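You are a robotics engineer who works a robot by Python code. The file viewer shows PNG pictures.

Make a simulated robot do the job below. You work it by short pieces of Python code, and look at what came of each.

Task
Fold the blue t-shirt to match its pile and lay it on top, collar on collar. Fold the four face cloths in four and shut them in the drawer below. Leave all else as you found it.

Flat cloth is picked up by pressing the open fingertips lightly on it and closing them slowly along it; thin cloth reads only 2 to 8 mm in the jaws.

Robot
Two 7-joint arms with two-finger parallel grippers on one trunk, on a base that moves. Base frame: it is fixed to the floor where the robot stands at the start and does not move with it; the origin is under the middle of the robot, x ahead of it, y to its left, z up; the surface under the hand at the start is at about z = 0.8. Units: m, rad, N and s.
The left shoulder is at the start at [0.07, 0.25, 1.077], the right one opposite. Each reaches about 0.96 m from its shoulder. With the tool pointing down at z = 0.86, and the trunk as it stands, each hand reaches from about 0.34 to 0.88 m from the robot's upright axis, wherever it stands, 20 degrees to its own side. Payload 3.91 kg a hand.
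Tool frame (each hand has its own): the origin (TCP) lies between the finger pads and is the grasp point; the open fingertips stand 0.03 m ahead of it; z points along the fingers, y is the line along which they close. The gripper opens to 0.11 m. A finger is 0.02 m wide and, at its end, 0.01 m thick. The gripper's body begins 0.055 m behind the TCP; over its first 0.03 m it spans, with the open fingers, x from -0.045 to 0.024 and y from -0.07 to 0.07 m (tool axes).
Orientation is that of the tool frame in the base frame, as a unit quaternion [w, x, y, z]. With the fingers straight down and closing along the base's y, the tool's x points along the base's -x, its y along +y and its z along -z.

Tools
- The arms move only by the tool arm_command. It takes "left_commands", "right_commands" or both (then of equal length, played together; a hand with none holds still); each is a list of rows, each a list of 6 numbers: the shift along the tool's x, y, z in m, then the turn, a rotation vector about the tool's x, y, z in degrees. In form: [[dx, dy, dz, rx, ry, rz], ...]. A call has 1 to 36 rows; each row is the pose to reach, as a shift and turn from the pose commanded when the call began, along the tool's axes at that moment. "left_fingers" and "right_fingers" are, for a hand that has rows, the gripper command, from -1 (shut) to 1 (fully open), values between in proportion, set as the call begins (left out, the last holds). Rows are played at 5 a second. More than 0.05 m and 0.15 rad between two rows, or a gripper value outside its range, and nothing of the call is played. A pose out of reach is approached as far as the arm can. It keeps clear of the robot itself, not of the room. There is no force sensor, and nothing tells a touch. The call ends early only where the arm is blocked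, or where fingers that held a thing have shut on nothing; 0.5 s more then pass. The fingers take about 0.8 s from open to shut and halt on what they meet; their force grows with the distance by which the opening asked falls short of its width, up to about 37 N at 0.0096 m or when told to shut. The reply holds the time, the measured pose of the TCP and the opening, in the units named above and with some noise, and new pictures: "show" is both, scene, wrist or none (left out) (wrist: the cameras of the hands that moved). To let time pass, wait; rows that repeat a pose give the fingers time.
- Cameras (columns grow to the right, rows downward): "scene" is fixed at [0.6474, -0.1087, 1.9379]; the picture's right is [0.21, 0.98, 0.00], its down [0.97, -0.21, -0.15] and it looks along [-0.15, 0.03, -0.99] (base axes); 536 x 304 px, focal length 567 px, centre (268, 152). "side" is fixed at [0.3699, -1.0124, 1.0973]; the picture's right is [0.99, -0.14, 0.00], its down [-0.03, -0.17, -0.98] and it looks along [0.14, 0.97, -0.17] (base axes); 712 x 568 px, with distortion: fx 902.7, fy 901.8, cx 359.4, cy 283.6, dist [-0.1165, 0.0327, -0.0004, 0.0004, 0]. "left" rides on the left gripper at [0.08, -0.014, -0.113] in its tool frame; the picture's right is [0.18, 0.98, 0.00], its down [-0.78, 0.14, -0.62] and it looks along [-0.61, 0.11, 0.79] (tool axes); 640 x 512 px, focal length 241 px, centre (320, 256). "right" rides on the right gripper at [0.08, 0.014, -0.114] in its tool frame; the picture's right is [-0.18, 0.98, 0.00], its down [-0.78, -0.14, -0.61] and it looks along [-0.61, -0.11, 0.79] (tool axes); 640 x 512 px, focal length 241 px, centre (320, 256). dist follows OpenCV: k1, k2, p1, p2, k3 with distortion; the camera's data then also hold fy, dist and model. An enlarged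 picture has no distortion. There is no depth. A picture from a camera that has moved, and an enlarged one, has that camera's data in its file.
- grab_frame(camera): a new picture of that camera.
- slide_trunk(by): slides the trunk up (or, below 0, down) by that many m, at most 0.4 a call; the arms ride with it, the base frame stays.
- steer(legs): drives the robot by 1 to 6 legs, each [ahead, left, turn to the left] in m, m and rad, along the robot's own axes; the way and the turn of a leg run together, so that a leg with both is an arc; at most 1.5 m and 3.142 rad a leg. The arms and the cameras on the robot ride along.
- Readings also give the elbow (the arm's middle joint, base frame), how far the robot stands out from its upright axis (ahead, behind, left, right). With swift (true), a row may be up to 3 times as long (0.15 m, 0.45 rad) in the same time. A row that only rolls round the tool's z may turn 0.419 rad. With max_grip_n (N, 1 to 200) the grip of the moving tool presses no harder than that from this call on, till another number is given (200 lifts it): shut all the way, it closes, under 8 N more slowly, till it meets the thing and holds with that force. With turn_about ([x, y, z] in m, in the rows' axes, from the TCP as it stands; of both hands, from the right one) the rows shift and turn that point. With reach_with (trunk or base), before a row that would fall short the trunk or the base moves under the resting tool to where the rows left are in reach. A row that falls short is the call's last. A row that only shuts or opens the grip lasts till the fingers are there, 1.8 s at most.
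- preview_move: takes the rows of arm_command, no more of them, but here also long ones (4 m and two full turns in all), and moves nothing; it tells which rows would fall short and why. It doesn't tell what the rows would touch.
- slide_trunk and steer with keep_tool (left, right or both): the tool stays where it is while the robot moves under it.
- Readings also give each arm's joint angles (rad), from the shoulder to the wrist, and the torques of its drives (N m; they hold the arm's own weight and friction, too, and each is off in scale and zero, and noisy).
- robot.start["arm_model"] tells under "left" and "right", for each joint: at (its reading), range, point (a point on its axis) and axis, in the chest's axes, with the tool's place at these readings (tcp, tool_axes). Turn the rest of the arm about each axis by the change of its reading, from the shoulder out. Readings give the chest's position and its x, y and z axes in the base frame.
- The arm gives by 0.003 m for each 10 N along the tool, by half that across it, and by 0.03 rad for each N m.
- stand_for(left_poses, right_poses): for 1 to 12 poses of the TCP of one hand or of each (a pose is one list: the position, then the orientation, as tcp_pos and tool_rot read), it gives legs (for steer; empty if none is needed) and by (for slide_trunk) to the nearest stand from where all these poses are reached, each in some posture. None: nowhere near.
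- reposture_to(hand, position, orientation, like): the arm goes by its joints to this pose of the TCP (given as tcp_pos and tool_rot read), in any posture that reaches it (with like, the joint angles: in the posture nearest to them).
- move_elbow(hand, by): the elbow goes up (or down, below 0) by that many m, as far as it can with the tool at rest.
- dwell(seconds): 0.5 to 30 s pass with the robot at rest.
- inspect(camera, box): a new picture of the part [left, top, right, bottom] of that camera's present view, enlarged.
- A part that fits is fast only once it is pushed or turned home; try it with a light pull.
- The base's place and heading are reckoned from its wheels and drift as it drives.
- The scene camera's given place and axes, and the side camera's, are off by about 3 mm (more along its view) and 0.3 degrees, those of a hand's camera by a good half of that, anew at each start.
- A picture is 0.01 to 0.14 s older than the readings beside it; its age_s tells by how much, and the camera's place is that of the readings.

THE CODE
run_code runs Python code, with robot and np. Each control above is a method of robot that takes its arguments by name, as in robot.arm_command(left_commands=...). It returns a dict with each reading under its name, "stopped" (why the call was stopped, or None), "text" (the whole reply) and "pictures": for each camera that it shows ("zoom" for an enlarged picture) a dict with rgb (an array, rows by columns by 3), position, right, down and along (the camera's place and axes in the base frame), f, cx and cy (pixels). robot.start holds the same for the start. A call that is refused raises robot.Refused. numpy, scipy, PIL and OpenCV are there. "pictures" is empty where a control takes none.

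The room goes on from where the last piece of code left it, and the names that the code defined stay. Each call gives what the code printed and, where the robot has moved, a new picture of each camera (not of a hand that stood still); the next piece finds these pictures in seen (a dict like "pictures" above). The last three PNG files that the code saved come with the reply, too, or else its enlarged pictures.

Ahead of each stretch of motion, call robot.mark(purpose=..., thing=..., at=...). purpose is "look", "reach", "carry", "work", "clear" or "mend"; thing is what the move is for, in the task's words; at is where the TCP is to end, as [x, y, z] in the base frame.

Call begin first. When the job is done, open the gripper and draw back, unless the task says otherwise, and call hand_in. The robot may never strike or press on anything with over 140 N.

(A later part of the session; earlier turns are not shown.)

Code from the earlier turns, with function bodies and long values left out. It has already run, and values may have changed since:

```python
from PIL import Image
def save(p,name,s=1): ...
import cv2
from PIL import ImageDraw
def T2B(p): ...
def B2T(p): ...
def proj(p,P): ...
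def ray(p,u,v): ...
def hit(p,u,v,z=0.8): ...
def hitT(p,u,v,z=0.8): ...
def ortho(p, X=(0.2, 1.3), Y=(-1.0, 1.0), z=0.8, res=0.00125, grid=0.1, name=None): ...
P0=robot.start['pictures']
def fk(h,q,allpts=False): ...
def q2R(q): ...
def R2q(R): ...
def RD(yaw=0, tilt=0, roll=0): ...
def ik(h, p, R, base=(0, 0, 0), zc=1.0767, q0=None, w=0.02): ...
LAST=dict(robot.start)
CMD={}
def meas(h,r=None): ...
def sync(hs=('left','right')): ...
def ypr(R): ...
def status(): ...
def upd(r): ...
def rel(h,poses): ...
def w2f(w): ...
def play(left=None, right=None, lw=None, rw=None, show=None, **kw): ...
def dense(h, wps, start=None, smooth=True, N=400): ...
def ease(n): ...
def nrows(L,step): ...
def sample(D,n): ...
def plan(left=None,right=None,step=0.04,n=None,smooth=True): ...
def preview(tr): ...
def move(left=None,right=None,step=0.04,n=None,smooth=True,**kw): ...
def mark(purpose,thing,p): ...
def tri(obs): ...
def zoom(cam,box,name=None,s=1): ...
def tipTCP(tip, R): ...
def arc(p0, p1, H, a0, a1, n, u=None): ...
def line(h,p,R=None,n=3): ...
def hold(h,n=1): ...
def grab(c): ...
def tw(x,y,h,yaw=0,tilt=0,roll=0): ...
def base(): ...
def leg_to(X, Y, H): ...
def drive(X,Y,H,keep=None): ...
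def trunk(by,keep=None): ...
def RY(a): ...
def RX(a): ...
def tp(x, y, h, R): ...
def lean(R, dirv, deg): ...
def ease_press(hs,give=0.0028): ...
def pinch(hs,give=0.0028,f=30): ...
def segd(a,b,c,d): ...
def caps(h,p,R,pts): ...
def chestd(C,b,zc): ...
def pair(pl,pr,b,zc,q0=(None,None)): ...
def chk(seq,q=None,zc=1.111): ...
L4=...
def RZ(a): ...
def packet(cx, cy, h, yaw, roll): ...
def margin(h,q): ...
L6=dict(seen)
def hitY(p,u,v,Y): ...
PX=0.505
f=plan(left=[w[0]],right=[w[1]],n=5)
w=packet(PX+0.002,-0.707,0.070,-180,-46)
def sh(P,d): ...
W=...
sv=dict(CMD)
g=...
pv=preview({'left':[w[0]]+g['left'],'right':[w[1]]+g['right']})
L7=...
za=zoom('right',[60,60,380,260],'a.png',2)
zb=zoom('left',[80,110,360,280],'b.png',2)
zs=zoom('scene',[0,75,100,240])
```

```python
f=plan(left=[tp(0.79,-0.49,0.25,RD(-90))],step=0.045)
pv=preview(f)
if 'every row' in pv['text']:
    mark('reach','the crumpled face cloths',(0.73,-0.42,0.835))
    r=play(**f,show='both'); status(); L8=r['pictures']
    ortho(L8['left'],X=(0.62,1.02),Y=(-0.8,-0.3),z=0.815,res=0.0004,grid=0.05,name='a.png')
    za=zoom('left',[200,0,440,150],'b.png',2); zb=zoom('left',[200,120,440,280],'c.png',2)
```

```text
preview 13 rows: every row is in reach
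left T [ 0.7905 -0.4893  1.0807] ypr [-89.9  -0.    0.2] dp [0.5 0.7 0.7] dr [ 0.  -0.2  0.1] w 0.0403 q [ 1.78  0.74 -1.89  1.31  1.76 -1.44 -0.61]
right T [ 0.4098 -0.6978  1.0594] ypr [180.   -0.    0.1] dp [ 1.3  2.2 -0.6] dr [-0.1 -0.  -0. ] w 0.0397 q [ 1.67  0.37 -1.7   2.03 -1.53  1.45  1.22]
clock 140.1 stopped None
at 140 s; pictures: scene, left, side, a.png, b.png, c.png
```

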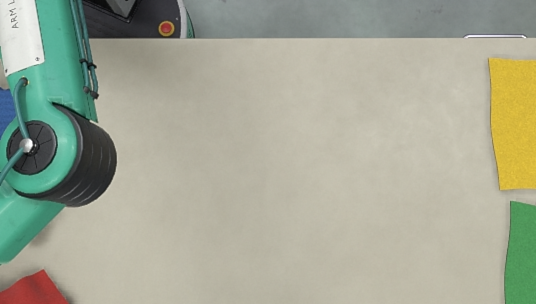

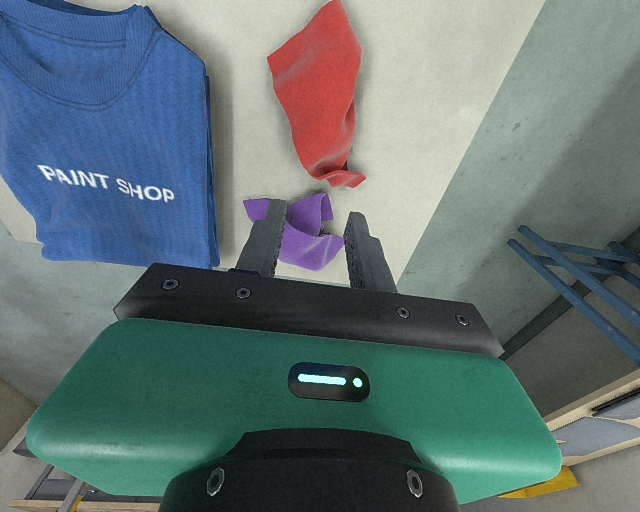

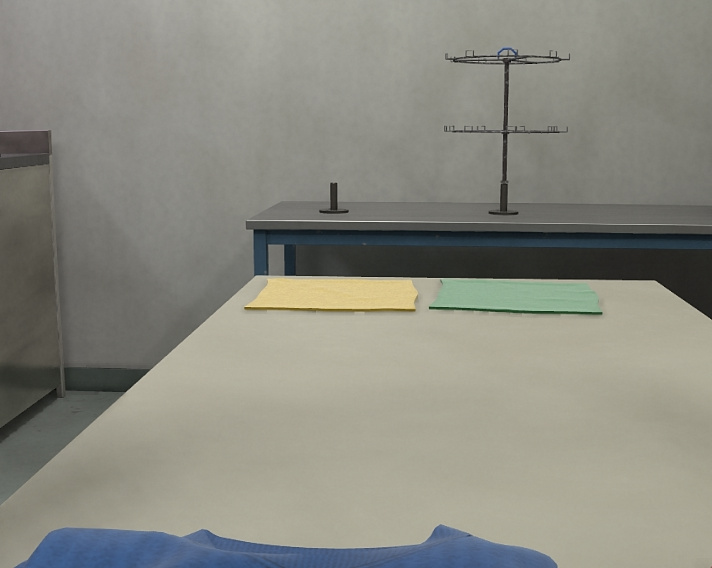

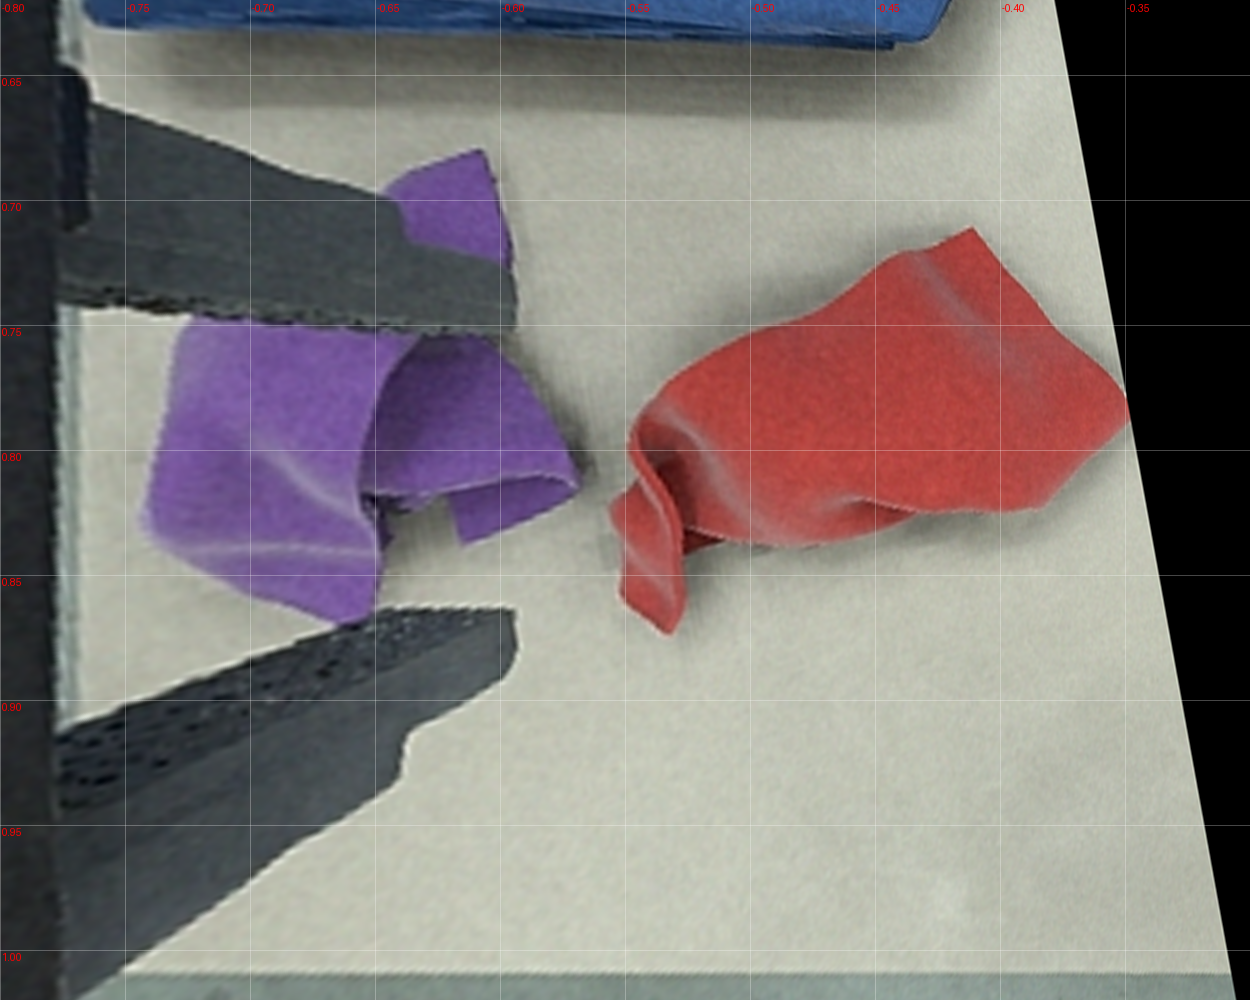

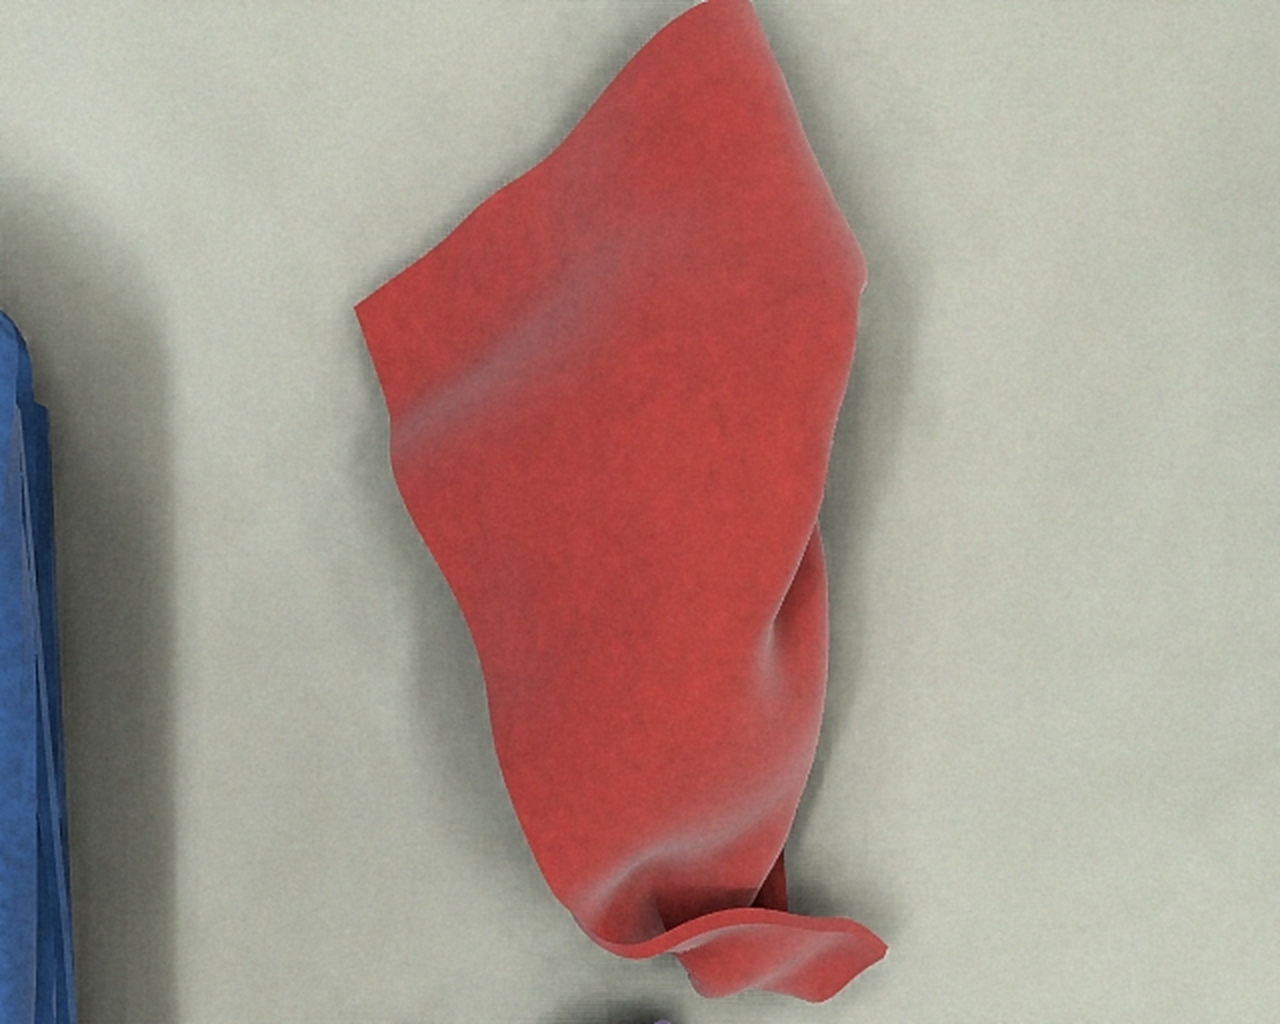

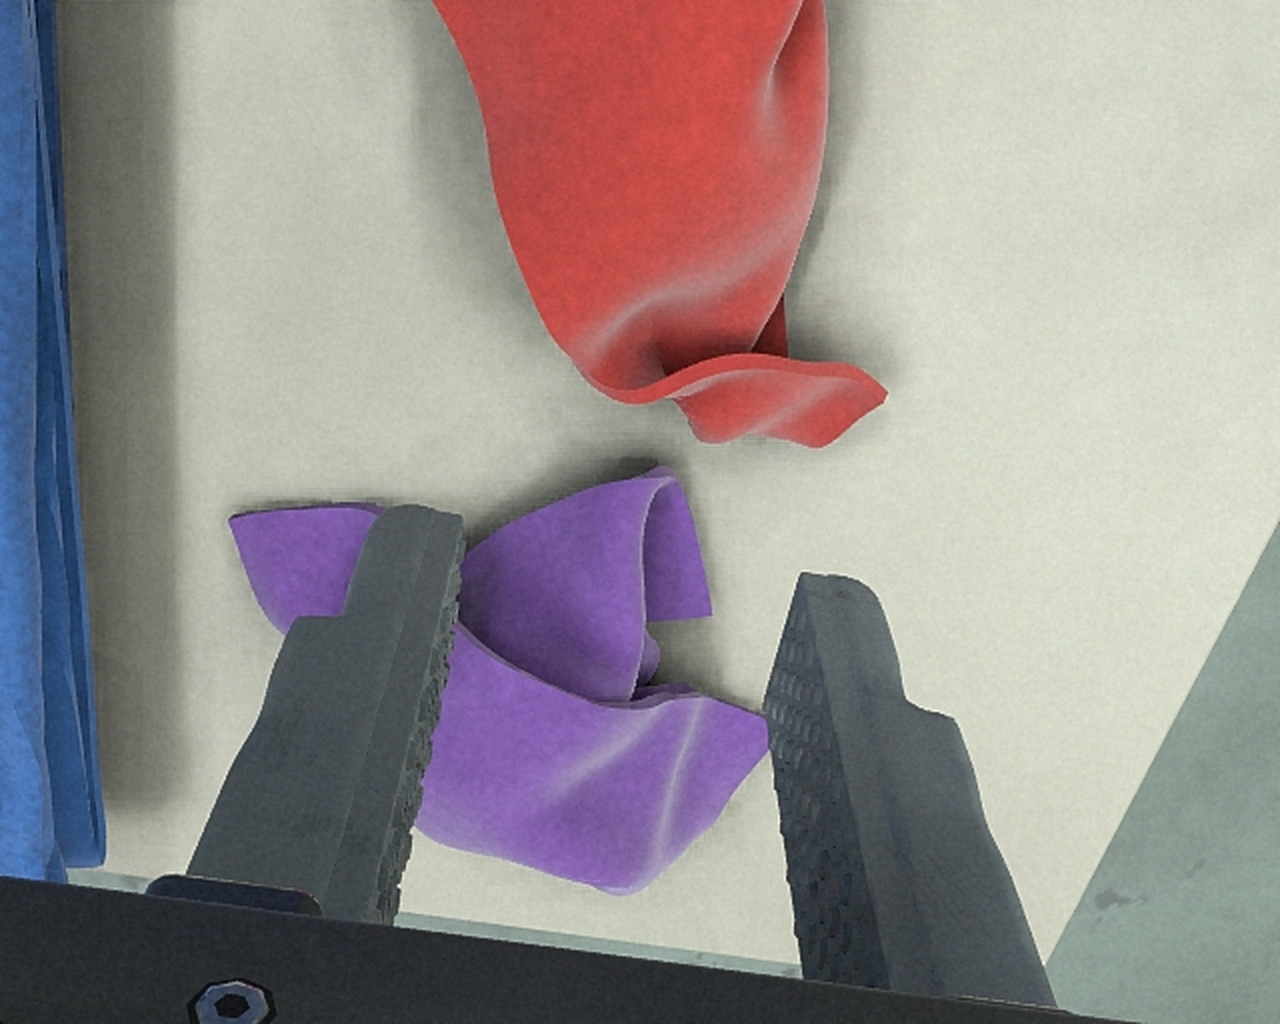

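```python
def crop(p,box,s=6):
    x0,y0,x1,y1=box; im=cv2.resize(p['rgb'][y0:y1,x0:x1],None,fx=s,fy=s,interpolation=cv2.INTER_CUBIC)
    q=dict(p); q['rgb']=im; q['f']=p['f']*s; q['cx']=(p['cx']-x0)*s; q['cy']=(p['cy']-y0)*s
    if 'fy' in p: q['fy']=p['fy']*s
    return q
ca=crop(L4['right'],(0,190,270,420),4); save(ca,'a.png')
cb=crop(L7['left'],(0,0,400,150),3); save(cb,'b.png')
cc=crop(P0['right'],(0,260,180,380),6); save(cc,'c.png')
zr8,zp8=za,zb
```

```text
at 140 s; pictures: a.png, b.png, c.png
```

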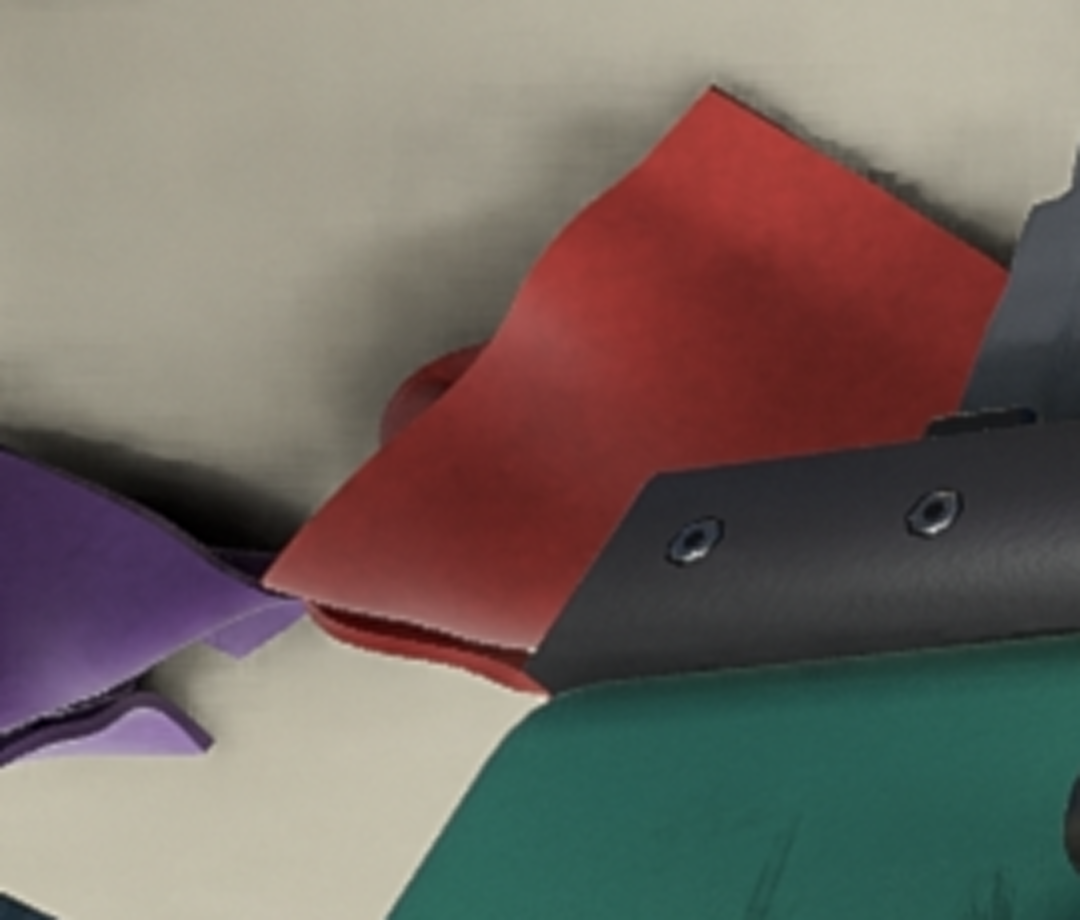

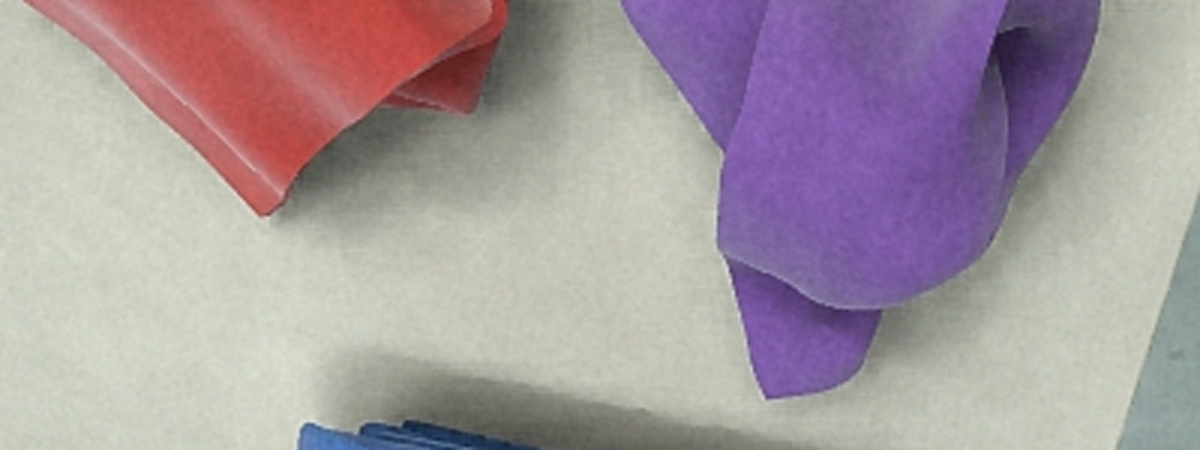

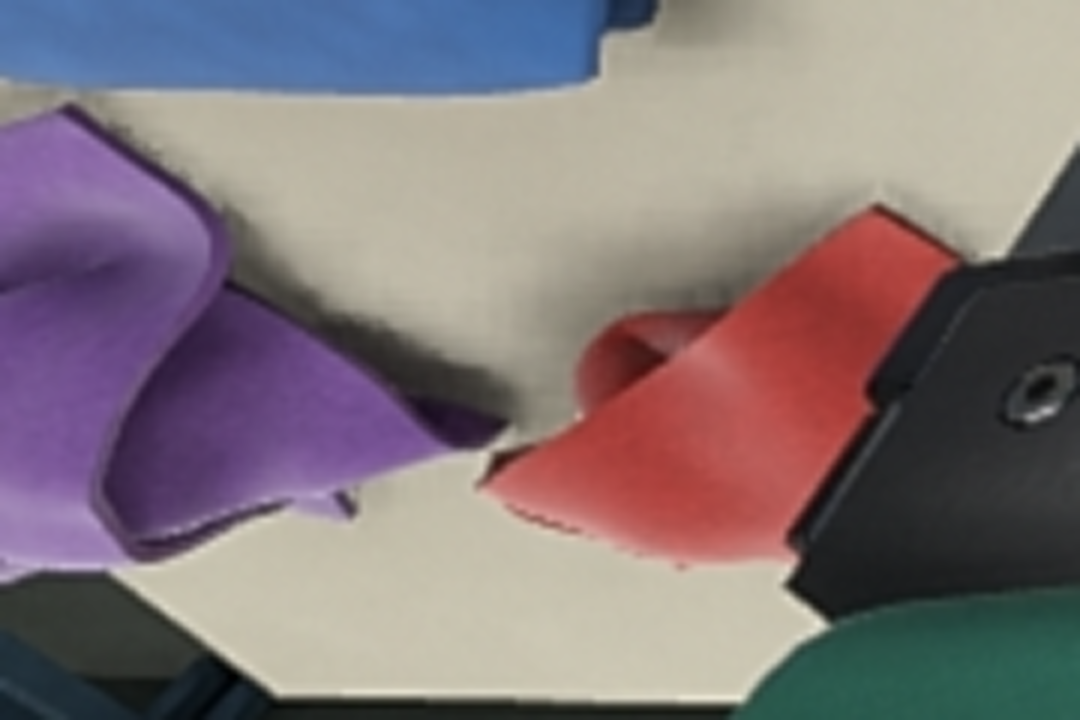

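```python
print('red A',tri([(zr8,355/2,307/2),(ca,712,88),(cb,265,215),(cc,877,207)]))
print('red A (left only)',tri([(zr8,355/2,307/2),(cb,265,215)]))
print('red B',tri([(zr8,886/2,950/2),(ca,548,697)]), tri([(zr8,886/2,950/2),(cc,681,567)]))
print('red bend',tri([(zr8,612/2,950/2),(ca,265,583),(cc,478,487)]))
print('purple C',tri([(zp8,231/2,518/2),(cb,766,398),(cc,67,105)]))
print('purple D',tri([(zp8,775/2,722/2),(ca,212,745)]))
print('purple E',tri([(zp8,711/2,615/2),(ca,240,657),(cc,352,517)]))
print('purple top',tri([(zp8,640/2,705/2),(cc,135,555)]))
print('red flap foot',hitT(zr8,820/2,1000/2,0.803),hitT(zr8,705/2,997/2,0.803))
```

```text
red A (array([ 0.7166, -0.4068,  0.809 ]), [0.0079, 0.0065, 0.0047, 0.0066])
red A (left only) (array([ 0.7117, -0.4109,  0.8093]), [0.0018, 0.0018])
red B (array([ 0.8716, -0.5257,  0.8304]), [0.0026, 0.0026]) (array([ 0.8737, -0.5224,  0.8298]), [0.0065, 0.0065])
red bend (array([ 0.7953, -0.5289,  0.8496]), [0.0066, 0.001, 0.0061])
purple C (array([ 0.6837, -0.6062,  0.8093]), [0.0057, 0.0031, 0.0086])
purple D (array([ 0.8754, -0.6462,  0.8159]), [0.0085, 0.0085])
purple E (array([ 0.8404, -0.6003,  0.8283]), [0.0082, 0.0095, 0.0058])
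purple top (array([ 0.8161, -0.6225,  0.8621]), [0.0015, 0.0015])
red flap foot [ 0.861  -0.5556  0.803 ] [ 0.8249 -0.561   0.803 ]
at 140 s; pictures: none, as the robot has not moved
```

```python
bS=(0.12,-0.42,6); zc=1.26
RA=lean(RD(-57),(-0.84,-0.54),5); RB=RD(0)
q0=(np.array(LAST['left_joint angles']),np.array([1.6,0.6,-1.8,1.4,-1.4,1.2,-2.2]))
seq=[(tp(0.728,-0.417,0.002,RA),tp(0.858,-0.535,0.008,RB),bS,zc),
 (tp(0.70,-0.33,0.2,RD(-70)),tp(0.80,-0.52,0.2,RD(-45)),bS,zc),
 (tp(0.62,-0.01,0.32,RD(-90)),tp(0.62,-0.255,0.32,RD(-90)),bS,zc),
 (tp(0.74,-0.01,0.13,RD(-90)),tp(0.74,-0.255,0.13,RD(-90)),bS,zc),
 (tp(0.60,-0.01,0.025,RY(-50)@RD(-90)),tp(0.60,-0.255,0.025,RY(-50)@RD(-90)),bS,zc),
 (tp(0.70,-0.615,0.002,RD(-170)),tp(0.86,-0.655,0.008,RD(0)),bS,zc)]
chk(seq,q0)
```

```text
(0.12, -0.42, 6) L [ 1.38  0.02 -1.97  1.21  1.43 -1.15  0.17] 0.0 R [ 1.38  0.36 -1.91  0.98 -1.5   1.14 -2.41] 0.0 d0.040 c0.22
(0.12, -0.42, 6) L [ 1.66  0.34 -1.8   1.59  1.66 -1.37 -0.09] 0.0 R [ 1.71  0.53 -1.9   1.44 -1.41  1.34 -1.38] 0.0 d0.060 c0.26
(0.12, -0.42, 6) L [ 1.86  1.09 -1.73  1.86  1.73 -1.63 -0.91] 0.0 R [ 1.97  0.03 -1.84  1.54 -1.15  1.35 -0.06] 0.0 d0.091 c0.20
(0.12, -0.42, 6) L [ 1.54  0.82 -1.81  1.42  1.59 -1.31 -1.07] 0.0 R [ 1.63 -0.07 -2.01  1.11 -1.3   1.21 -0.35] 0.0 d0.091 c0.22
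(0.12, -0.42, 6) L [ 0.86  1.27 -1.67  2.07 -0.16 -0.73  0.08] 0.0 R [ 1.43 -0.25 -2.29  1.67 -2.51  1.52  0.85] 0.0 d0.091 c0.11
(0.12, -0.42, 6) L [ 1.11 -0.37 -1.57  0.77  1.15 -1.35 -1.89] 0.012 R [ 1.29  0.58 -1.72  1.04 -1.62  1.2  -2.55] 0.0 d0.004 c0.14
at 140 s; pictures: none, as the robot has not moved
```

```python
f=plan(right=[tp(0.63,-0.71,0.21,RD(-95))],step=0.048)
pv=preview(f)
if 'every row' in pv['text']:
    mark('reach','the red face cloth: two corners',(0.858,-0.535,0.838))
    play(**f); drive(*bS,keep='both'); status()
    f=plan(left=[tp(0.735,-0.42,0.15,lean(RD(-65),(-0.84,-0.54),4)),tp(0.728,-0.417,0.06,RA)],right=[tp(0.82,-0.62,0.16,RD(-30)),tp(0.858,-0.535,0.075,RB)],step=0.045)
    pv=preview(f)
    if 'every row' in pv['text']:
        r=play(**f,lw=0.03,rw=0.036,show='both'); status(); L9=r['pictures']
        za=zoom('left',[200,100,440,292],'a.png',1.5); zb=zoom('right',[200,100,440,292],'b.png',1.5)
```

```text
preview 12 rows: every row is in reach
base [ 0.122  -0.4163  5.6885] None
left T [ 0.7915 -0.4879  1.0804] ypr [-89.6   0.3  -0.1] dp [0. 0. 0.] dr [0. 0. 0.] w 0.0403 q [ 1.71 -0.13 -1.78  0.97  1.82 -1.45 -0.6 ]
right T [ 0.6324 -0.7083  1.0395] ypr [-94.9  -0.1   0.1] dp [0. 0. 0.] dr [0. 0. 0.] w 0.0397 q [ 1.64  1.21 -1.74  2.11 -1.6   1.47 -0.48]
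clock 148.7 stopped None
preview 14 rows: every row is in reach
left T [ 0.7257 -0.4148  0.8898] ypr [-57.2   0.    5.2] dp [-0.1  3.6 -0.1] dr [ 0.1 -0.2 -0.2] w 0.0299 q [ 1.54  0.04 -2.02  1.34  1.54 -1.14  0.24]
right T [ 0.8583 -0.5325  0.9054] ypr [-0.  -0.1 -0.1] dp [0.3 2.5 0.4] dr [-0.1  0.1 -0. ] w 0.0357 q [ 1.42  0.45 -1.75  1.15 -1.6   1.29 -2.33]
clock 152.6 stopped None
at 153 s; pictures: scene, right, left, side, a.png, b.png
```

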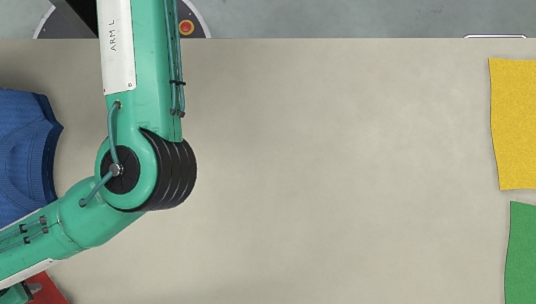

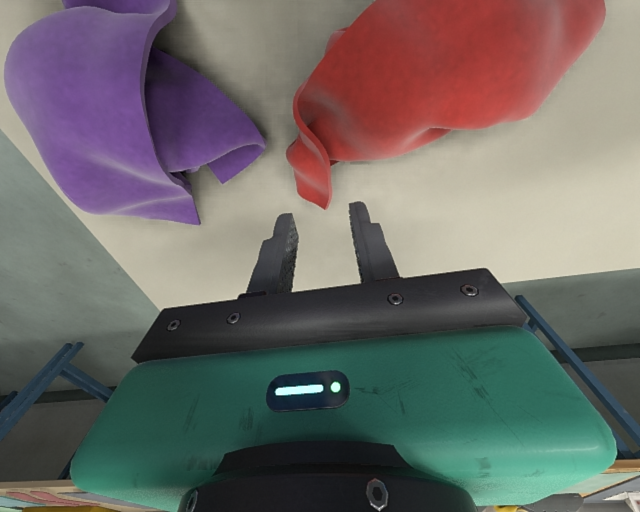

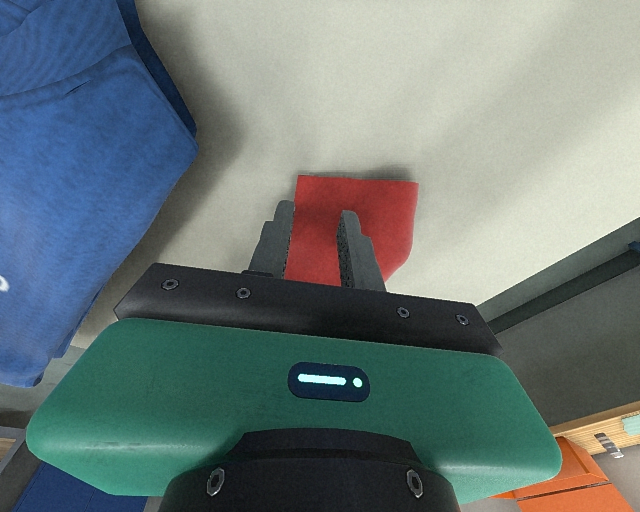

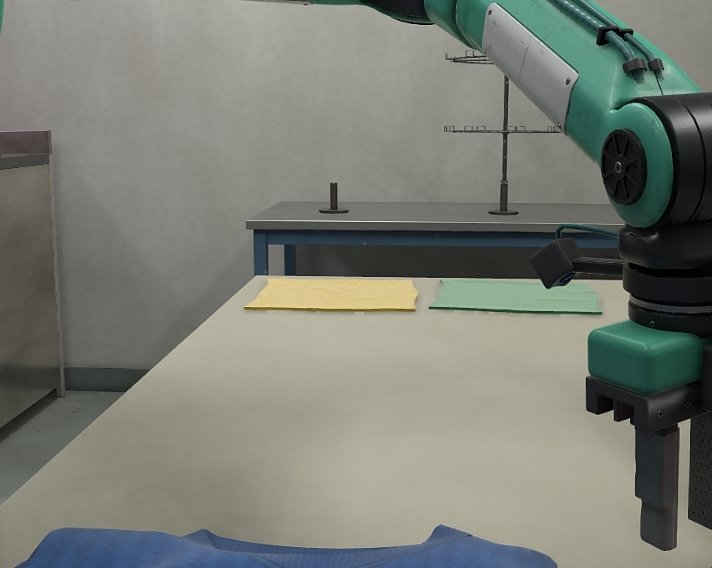

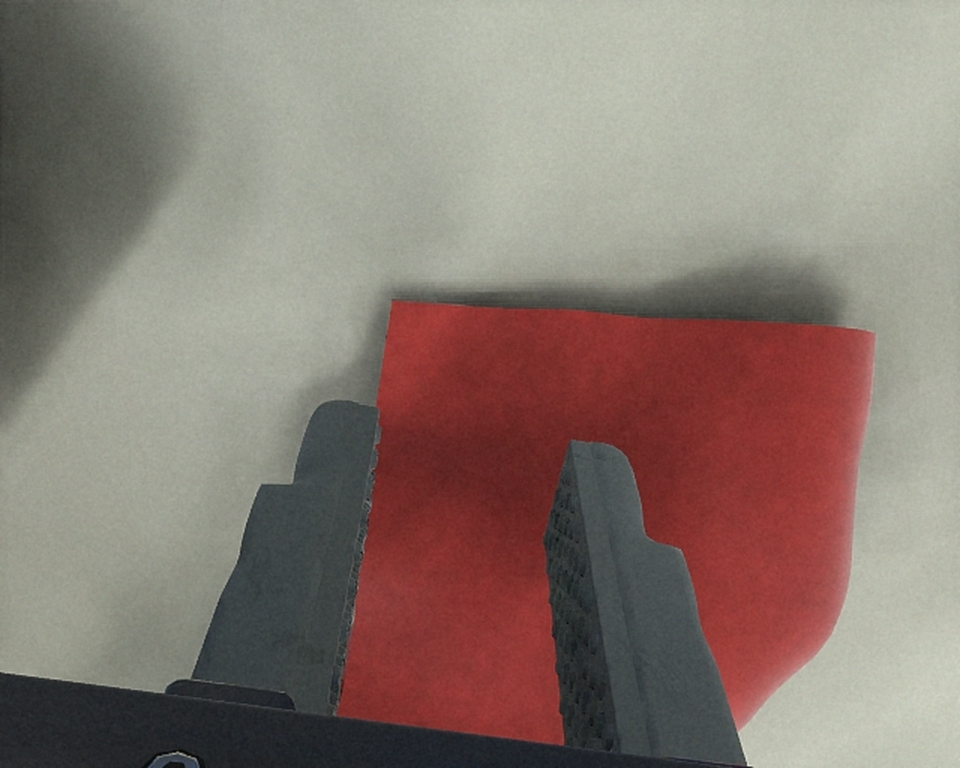

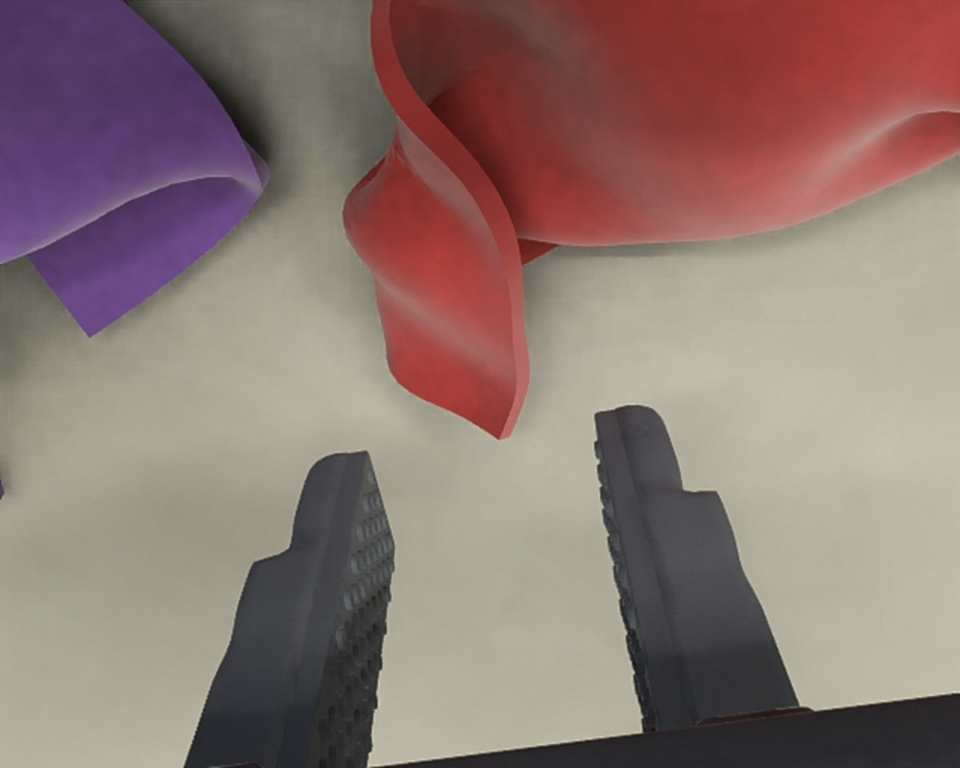

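```python
sync()
A=hitT(za,392/1.5,299/1.5,0.81); print('A',A,'edge',hitT(za,378/1.5,405/1.5,0.812),hitT(za,870/1.5,330/1.5,0.82))
print('B',tri([(zb,504/1.5,438/1.5),(zr8,886/2,950/2)]),hitT(zb,504/1.5,438/1.5,0.83))
print('foot',hitT(zb,393/1.5,378/1.5,0.806),tri([(zb,393/1.5,378/1.5),(zr8,820/2,1000/2)]))
print('top edge',hitT(zb,518/1.5,300/1.5,0.835),'body',hitT(zb,560/1.5,243/1.5,0.815),hitT(zb,525/1.5,263/1.5,0.805))
def overlay(p,poses,name,s=1.5):
    I=Image.fromarray(p['rgb']).resize((int(p['rgb'].shape[1]*s),int(p['rgb'].shape[0]*s)),Image.LANCZOS); D=ImageDraw.Draw(I)
    for (P,R),w in poses:
        for sg in (-1,1):
            c=[P+R@np.array([x,sg*y,0.03]) for x,y in ((-.01,w/2),(.01,w/2),(.01,w/2+.01),(-.01,w/2+.01),(-.01,w/2))]
            uv,_=proj(p,np.array([T2B(x) for x in c])); D.line([tuple(x*s) for x in uv],fill=(0,255,255),width=2)
    I.save(name)
t=np.array([0.55,-0.835,0]); n=np.array([0.835,0.55,0])
cA=A+0.014*t+0.0125*n
RA=lean(RD(-56.5),-n,5); pA=tp(cA[0],cA[1],0.002,RA); pB=tp(0.857,-0.533,0.008,RB)
overlay(za,[(pA,0.03)],'a.png'); overlay(zb,[(pB,0.036)],'b.png'); print(cA)
```

```text
A [ 0.709 -0.413  0.81 ] edge [ 0.7208 -0.4319  0.812 ] [ 0.7833 -0.3515  0.82  ]
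B (array([ 0.8711, -0.5288,  0.8311]), [0.002, 0.002]) [ 0.8733 -0.5301  0.83  ]
foot [ 0.8656 -0.5548  0.806 ] (array([ 0.8591, -0.5514,  0.8181]), [0.0018, 0.0018])
top edge [ 0.8425 -0.5224  0.835 ] body [ 0.8394 -0.5126  0.815 ] [ 0.8452 -0.5204  0.805 ]
[ 0.7271 -0.4178  0.81  ]
at 153 s; pictures: a.png, b.png
```

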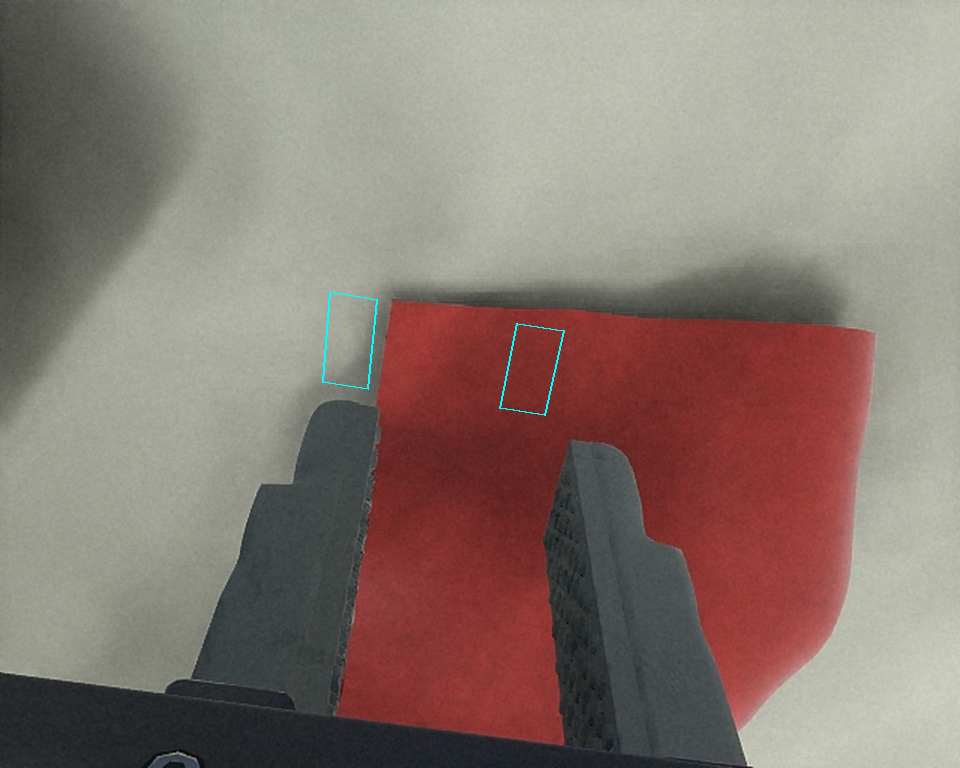

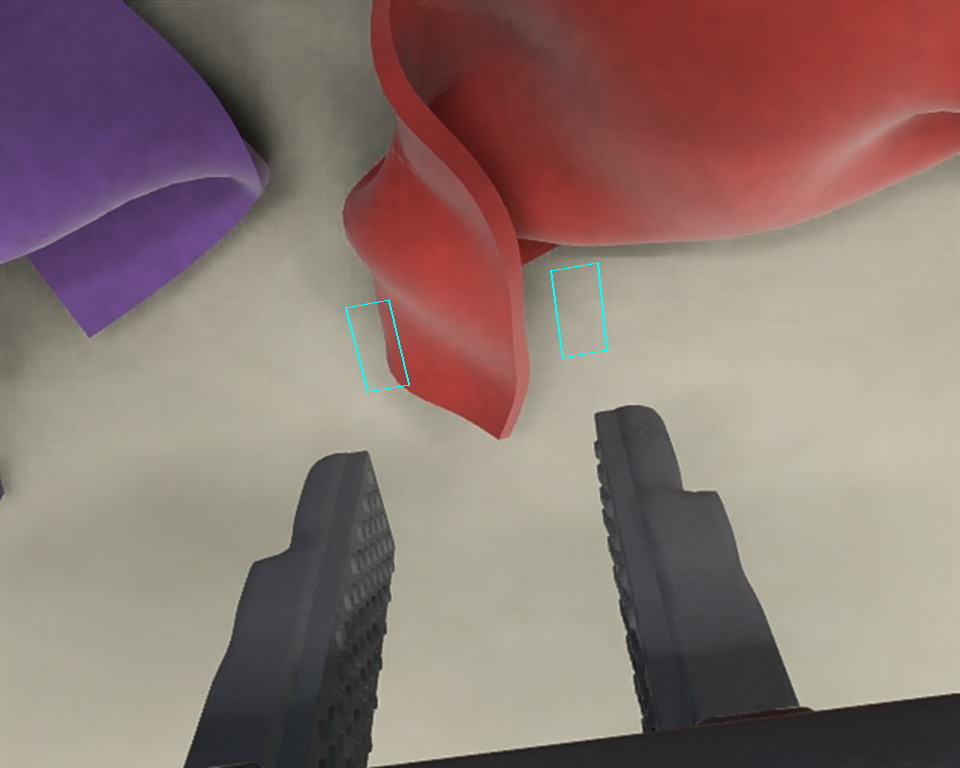

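```python
cA=A+0.015*t+0.0125*n
pA=tp(cA[0],cA[1],0.002,RA); pB=tp(0.858,-0.534,0.019,RB)
r=play(left=line('left',*pA,n=4),right=line('right',*pB,n=4)); status()
zoom('left',[230,130,410,274],'b.png'); zoom('right',[230,130,410,274],'c.png')
```

```text
left T [ 0.726  -0.42    0.8352] ypr [-56.2  -0.    5.1] dp [0.5 0.1 3.3] dr [ 0.1 -0.1  0.3] w 0.0299 q [ 1.45 -0.   -2.07  1.25  1.51 -1.08  0.23]
right T [ 0.8568 -0.5336  0.849 ] ypr [-0.   0.  -0.1] dp [-1.2  0.4 -0. ] dr [-0.1 -0.  -0. ] w 0.0357 q [ 1.34  0.42 -1.76  1.06 -1.63  1.22 -2.36]
clock 153.8 stopped None
at 154 s; pictures: scene, right, left, side, b.png, c.png
```

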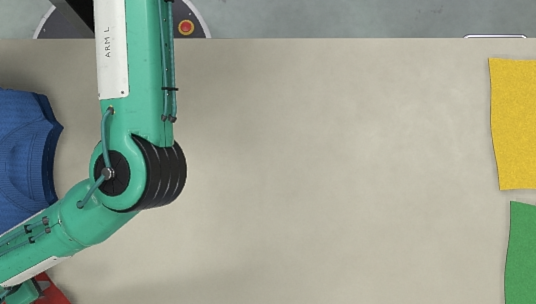

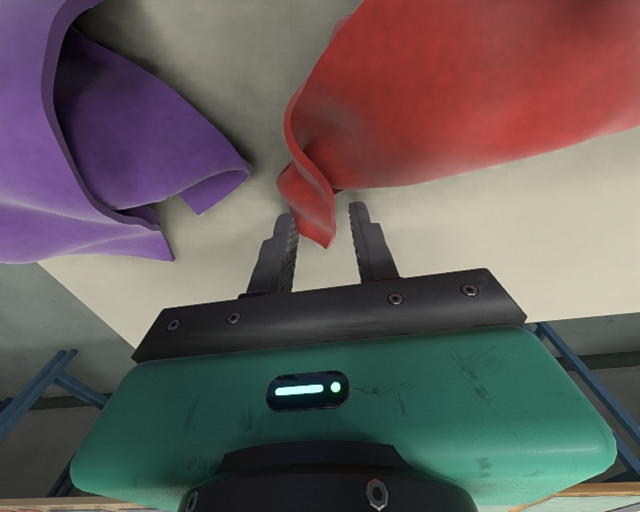

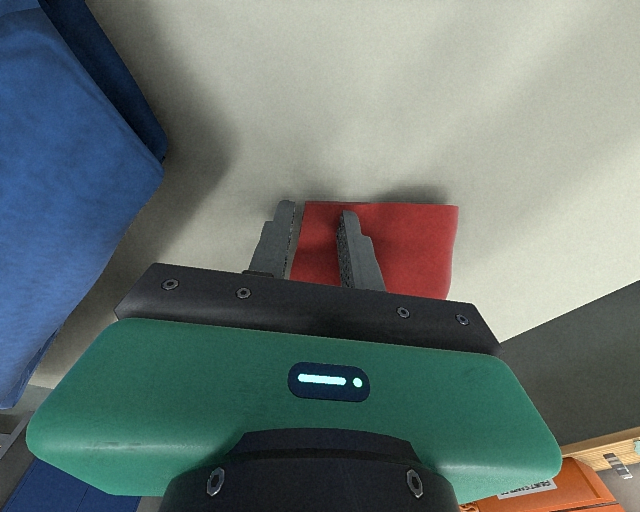

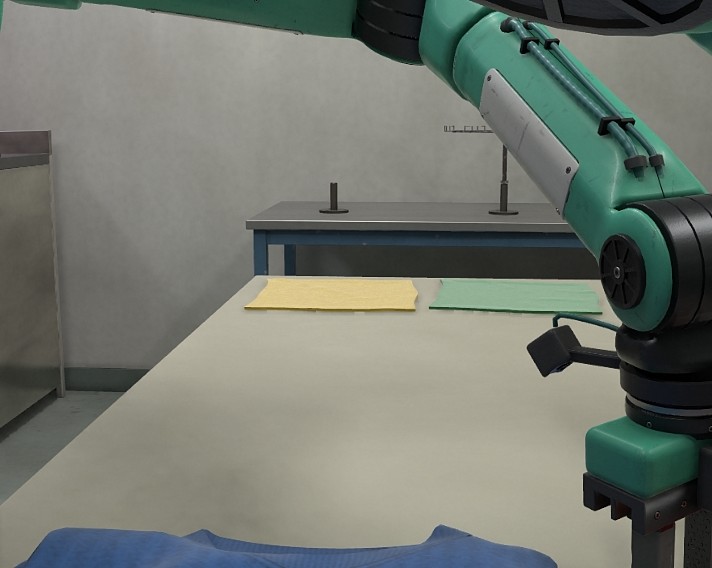

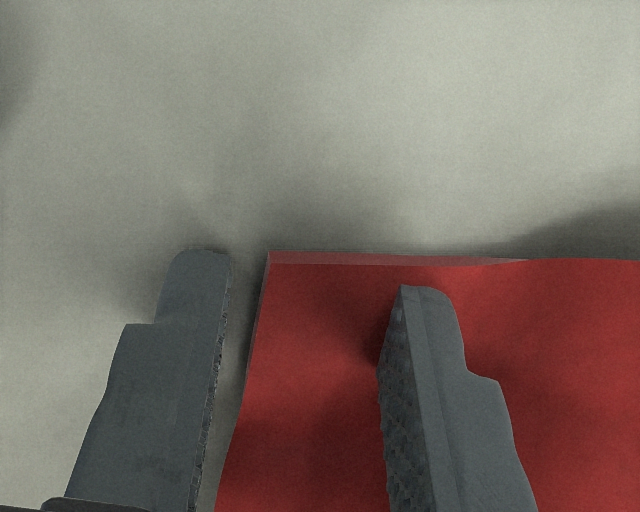

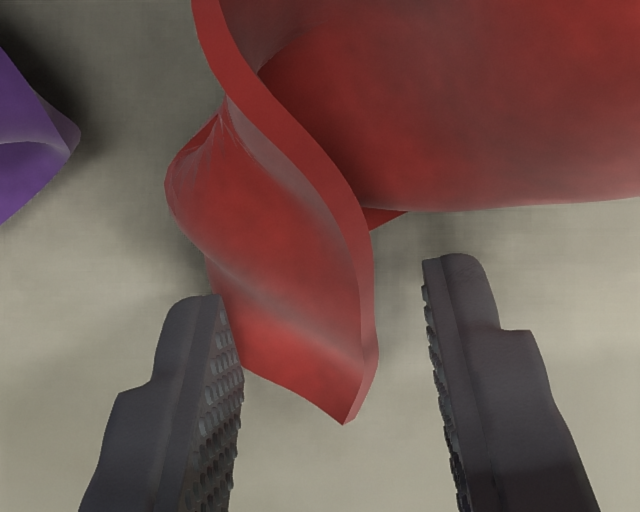

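```python
pB=tp(0.858,-0.535,0.015,RB)
play(left=hold('left',4),right=[pB]*4,lw=0,rw=0,max_grip_n=7)
play(left=hold('left'),right=hold('right'),lw=0,rw=0,max_grip_n=25); status()
zoom('left',[230,130,410,274],'b.png'); zoom('right',[230,130,410,274],'c.png')
```

```text
left T [ 0.7265 -0.4204  0.8357] ypr [-56.3   0.1   5.2] dp [ 1.  -0.3  3.8] dr [ 0.1 -0.2  0.2] w 0.0043 q [ 1.45 -0.   -2.06  1.24  1.51 -1.08  0.23]
right T [ 0.857  -0.535   0.8449] ypr [-0.  -0.1  0.1] dp [-1.   0.  -0.1] dr [ 0.1  0.1 -0. ] w 0.0035 q [ 1.33  0.42 -1.76  1.06 -1.63  1.21 -2.37]
clock 156.5 stopped None
at 157 s; pictures: scene, right, left, side, b.png, c.png
```

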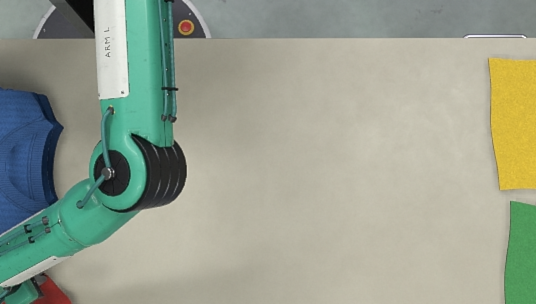

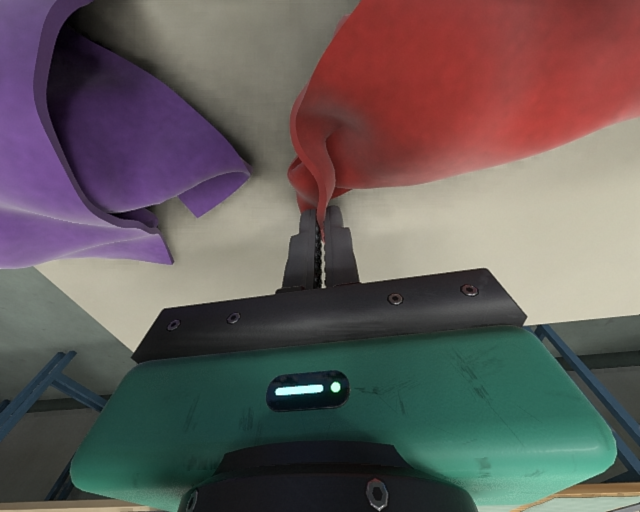

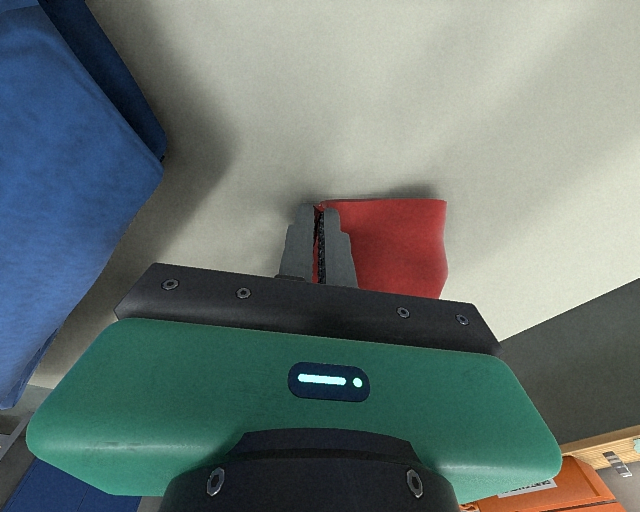

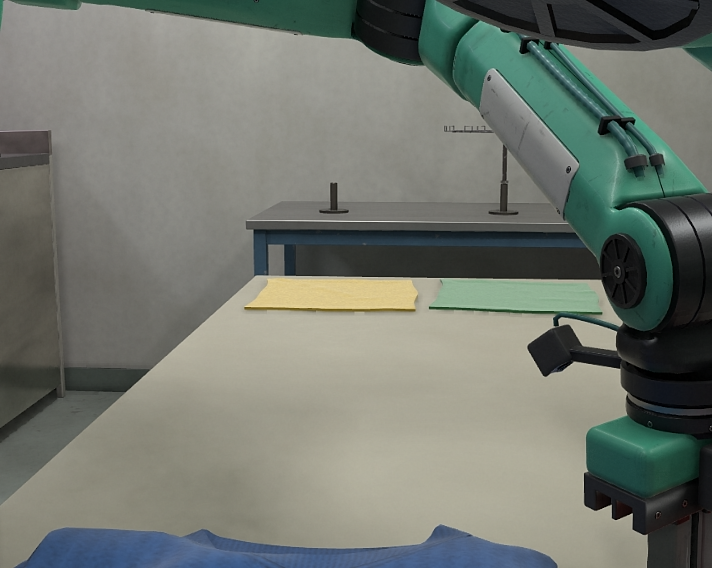

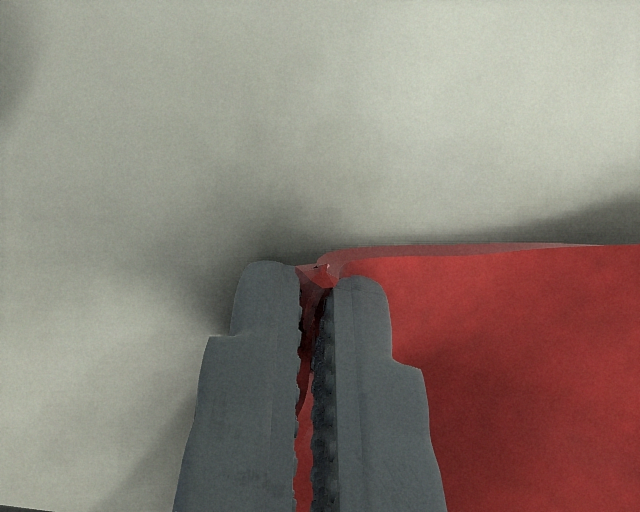

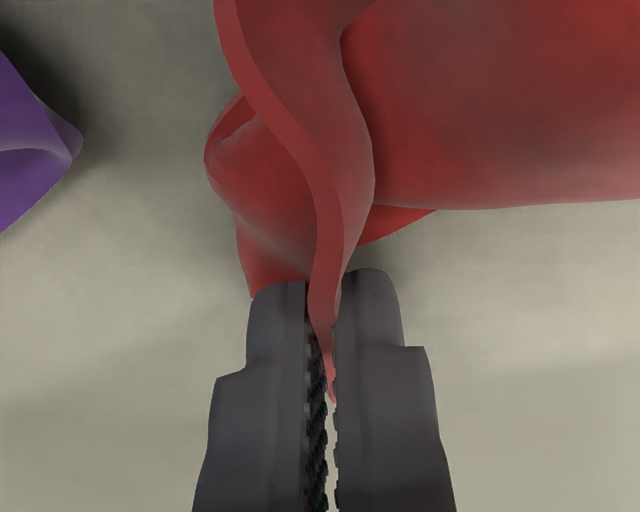

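```python
f=plan(left=[tp(0.728,-0.40,0.10,RD(-60)),tp(0.72,-0.30,0.24,RD(-70)),tp(0.66,-0.12,0.315,RD(-84)),tp(0.615,-0.02,0.32,RD(-90))],
       right=[tp(0.85,-0.535,0.11,RD(-15)),tp(0.815,-0.485,0.24,RD(-48)),tp(0.69,-0.335,0.315,RD(-78)),tp(0.615,-0.245,0.32,RD(-90))],step=0.035)
print(np.round([np.linalg.norm(a[0]-b[0]) for a,b in zip(f['left'],f['right'])],3))
pv=preview(f)
if 'every row' in pv['text']:
    mark('carry','the red face cloth, to open it out',f['left'][-1][0])
    r=play(**f,show='both'); status()
```

```text
[0.176 0.176 0.178 0.182 0.186 0.189 0.192 0.195 0.2   0.201 0.201 0.202 0.204 0.206 0.209 0.213 0.217 0.221 0.224 0.225]
preview 20 rows: every row is in reach
left T [ 0.6135 -0.0197  1.1488] ypr [-89.9  -0.1  -0.1] dp [-1.5  0.3 -1.2] dr [0.1 0.1 0.1] w 0.0041 q [ 1.98  1.09 -1.87  1.93  1.77 -1.57 -0.86]
right T [ 0.6144 -0.2453  1.1502] ypr [-90.1  -0.3   0.1] dp [-0.6 -0.3  0.2] dr [ 0.3 -0.1 -0.1] w 0.0032 q [ 1.79  0.05 -1.61  1.57 -1.36  1.53  0.04]
clock 161.7 stopped None
at 162 s; pictures: scene, right, left, side
```

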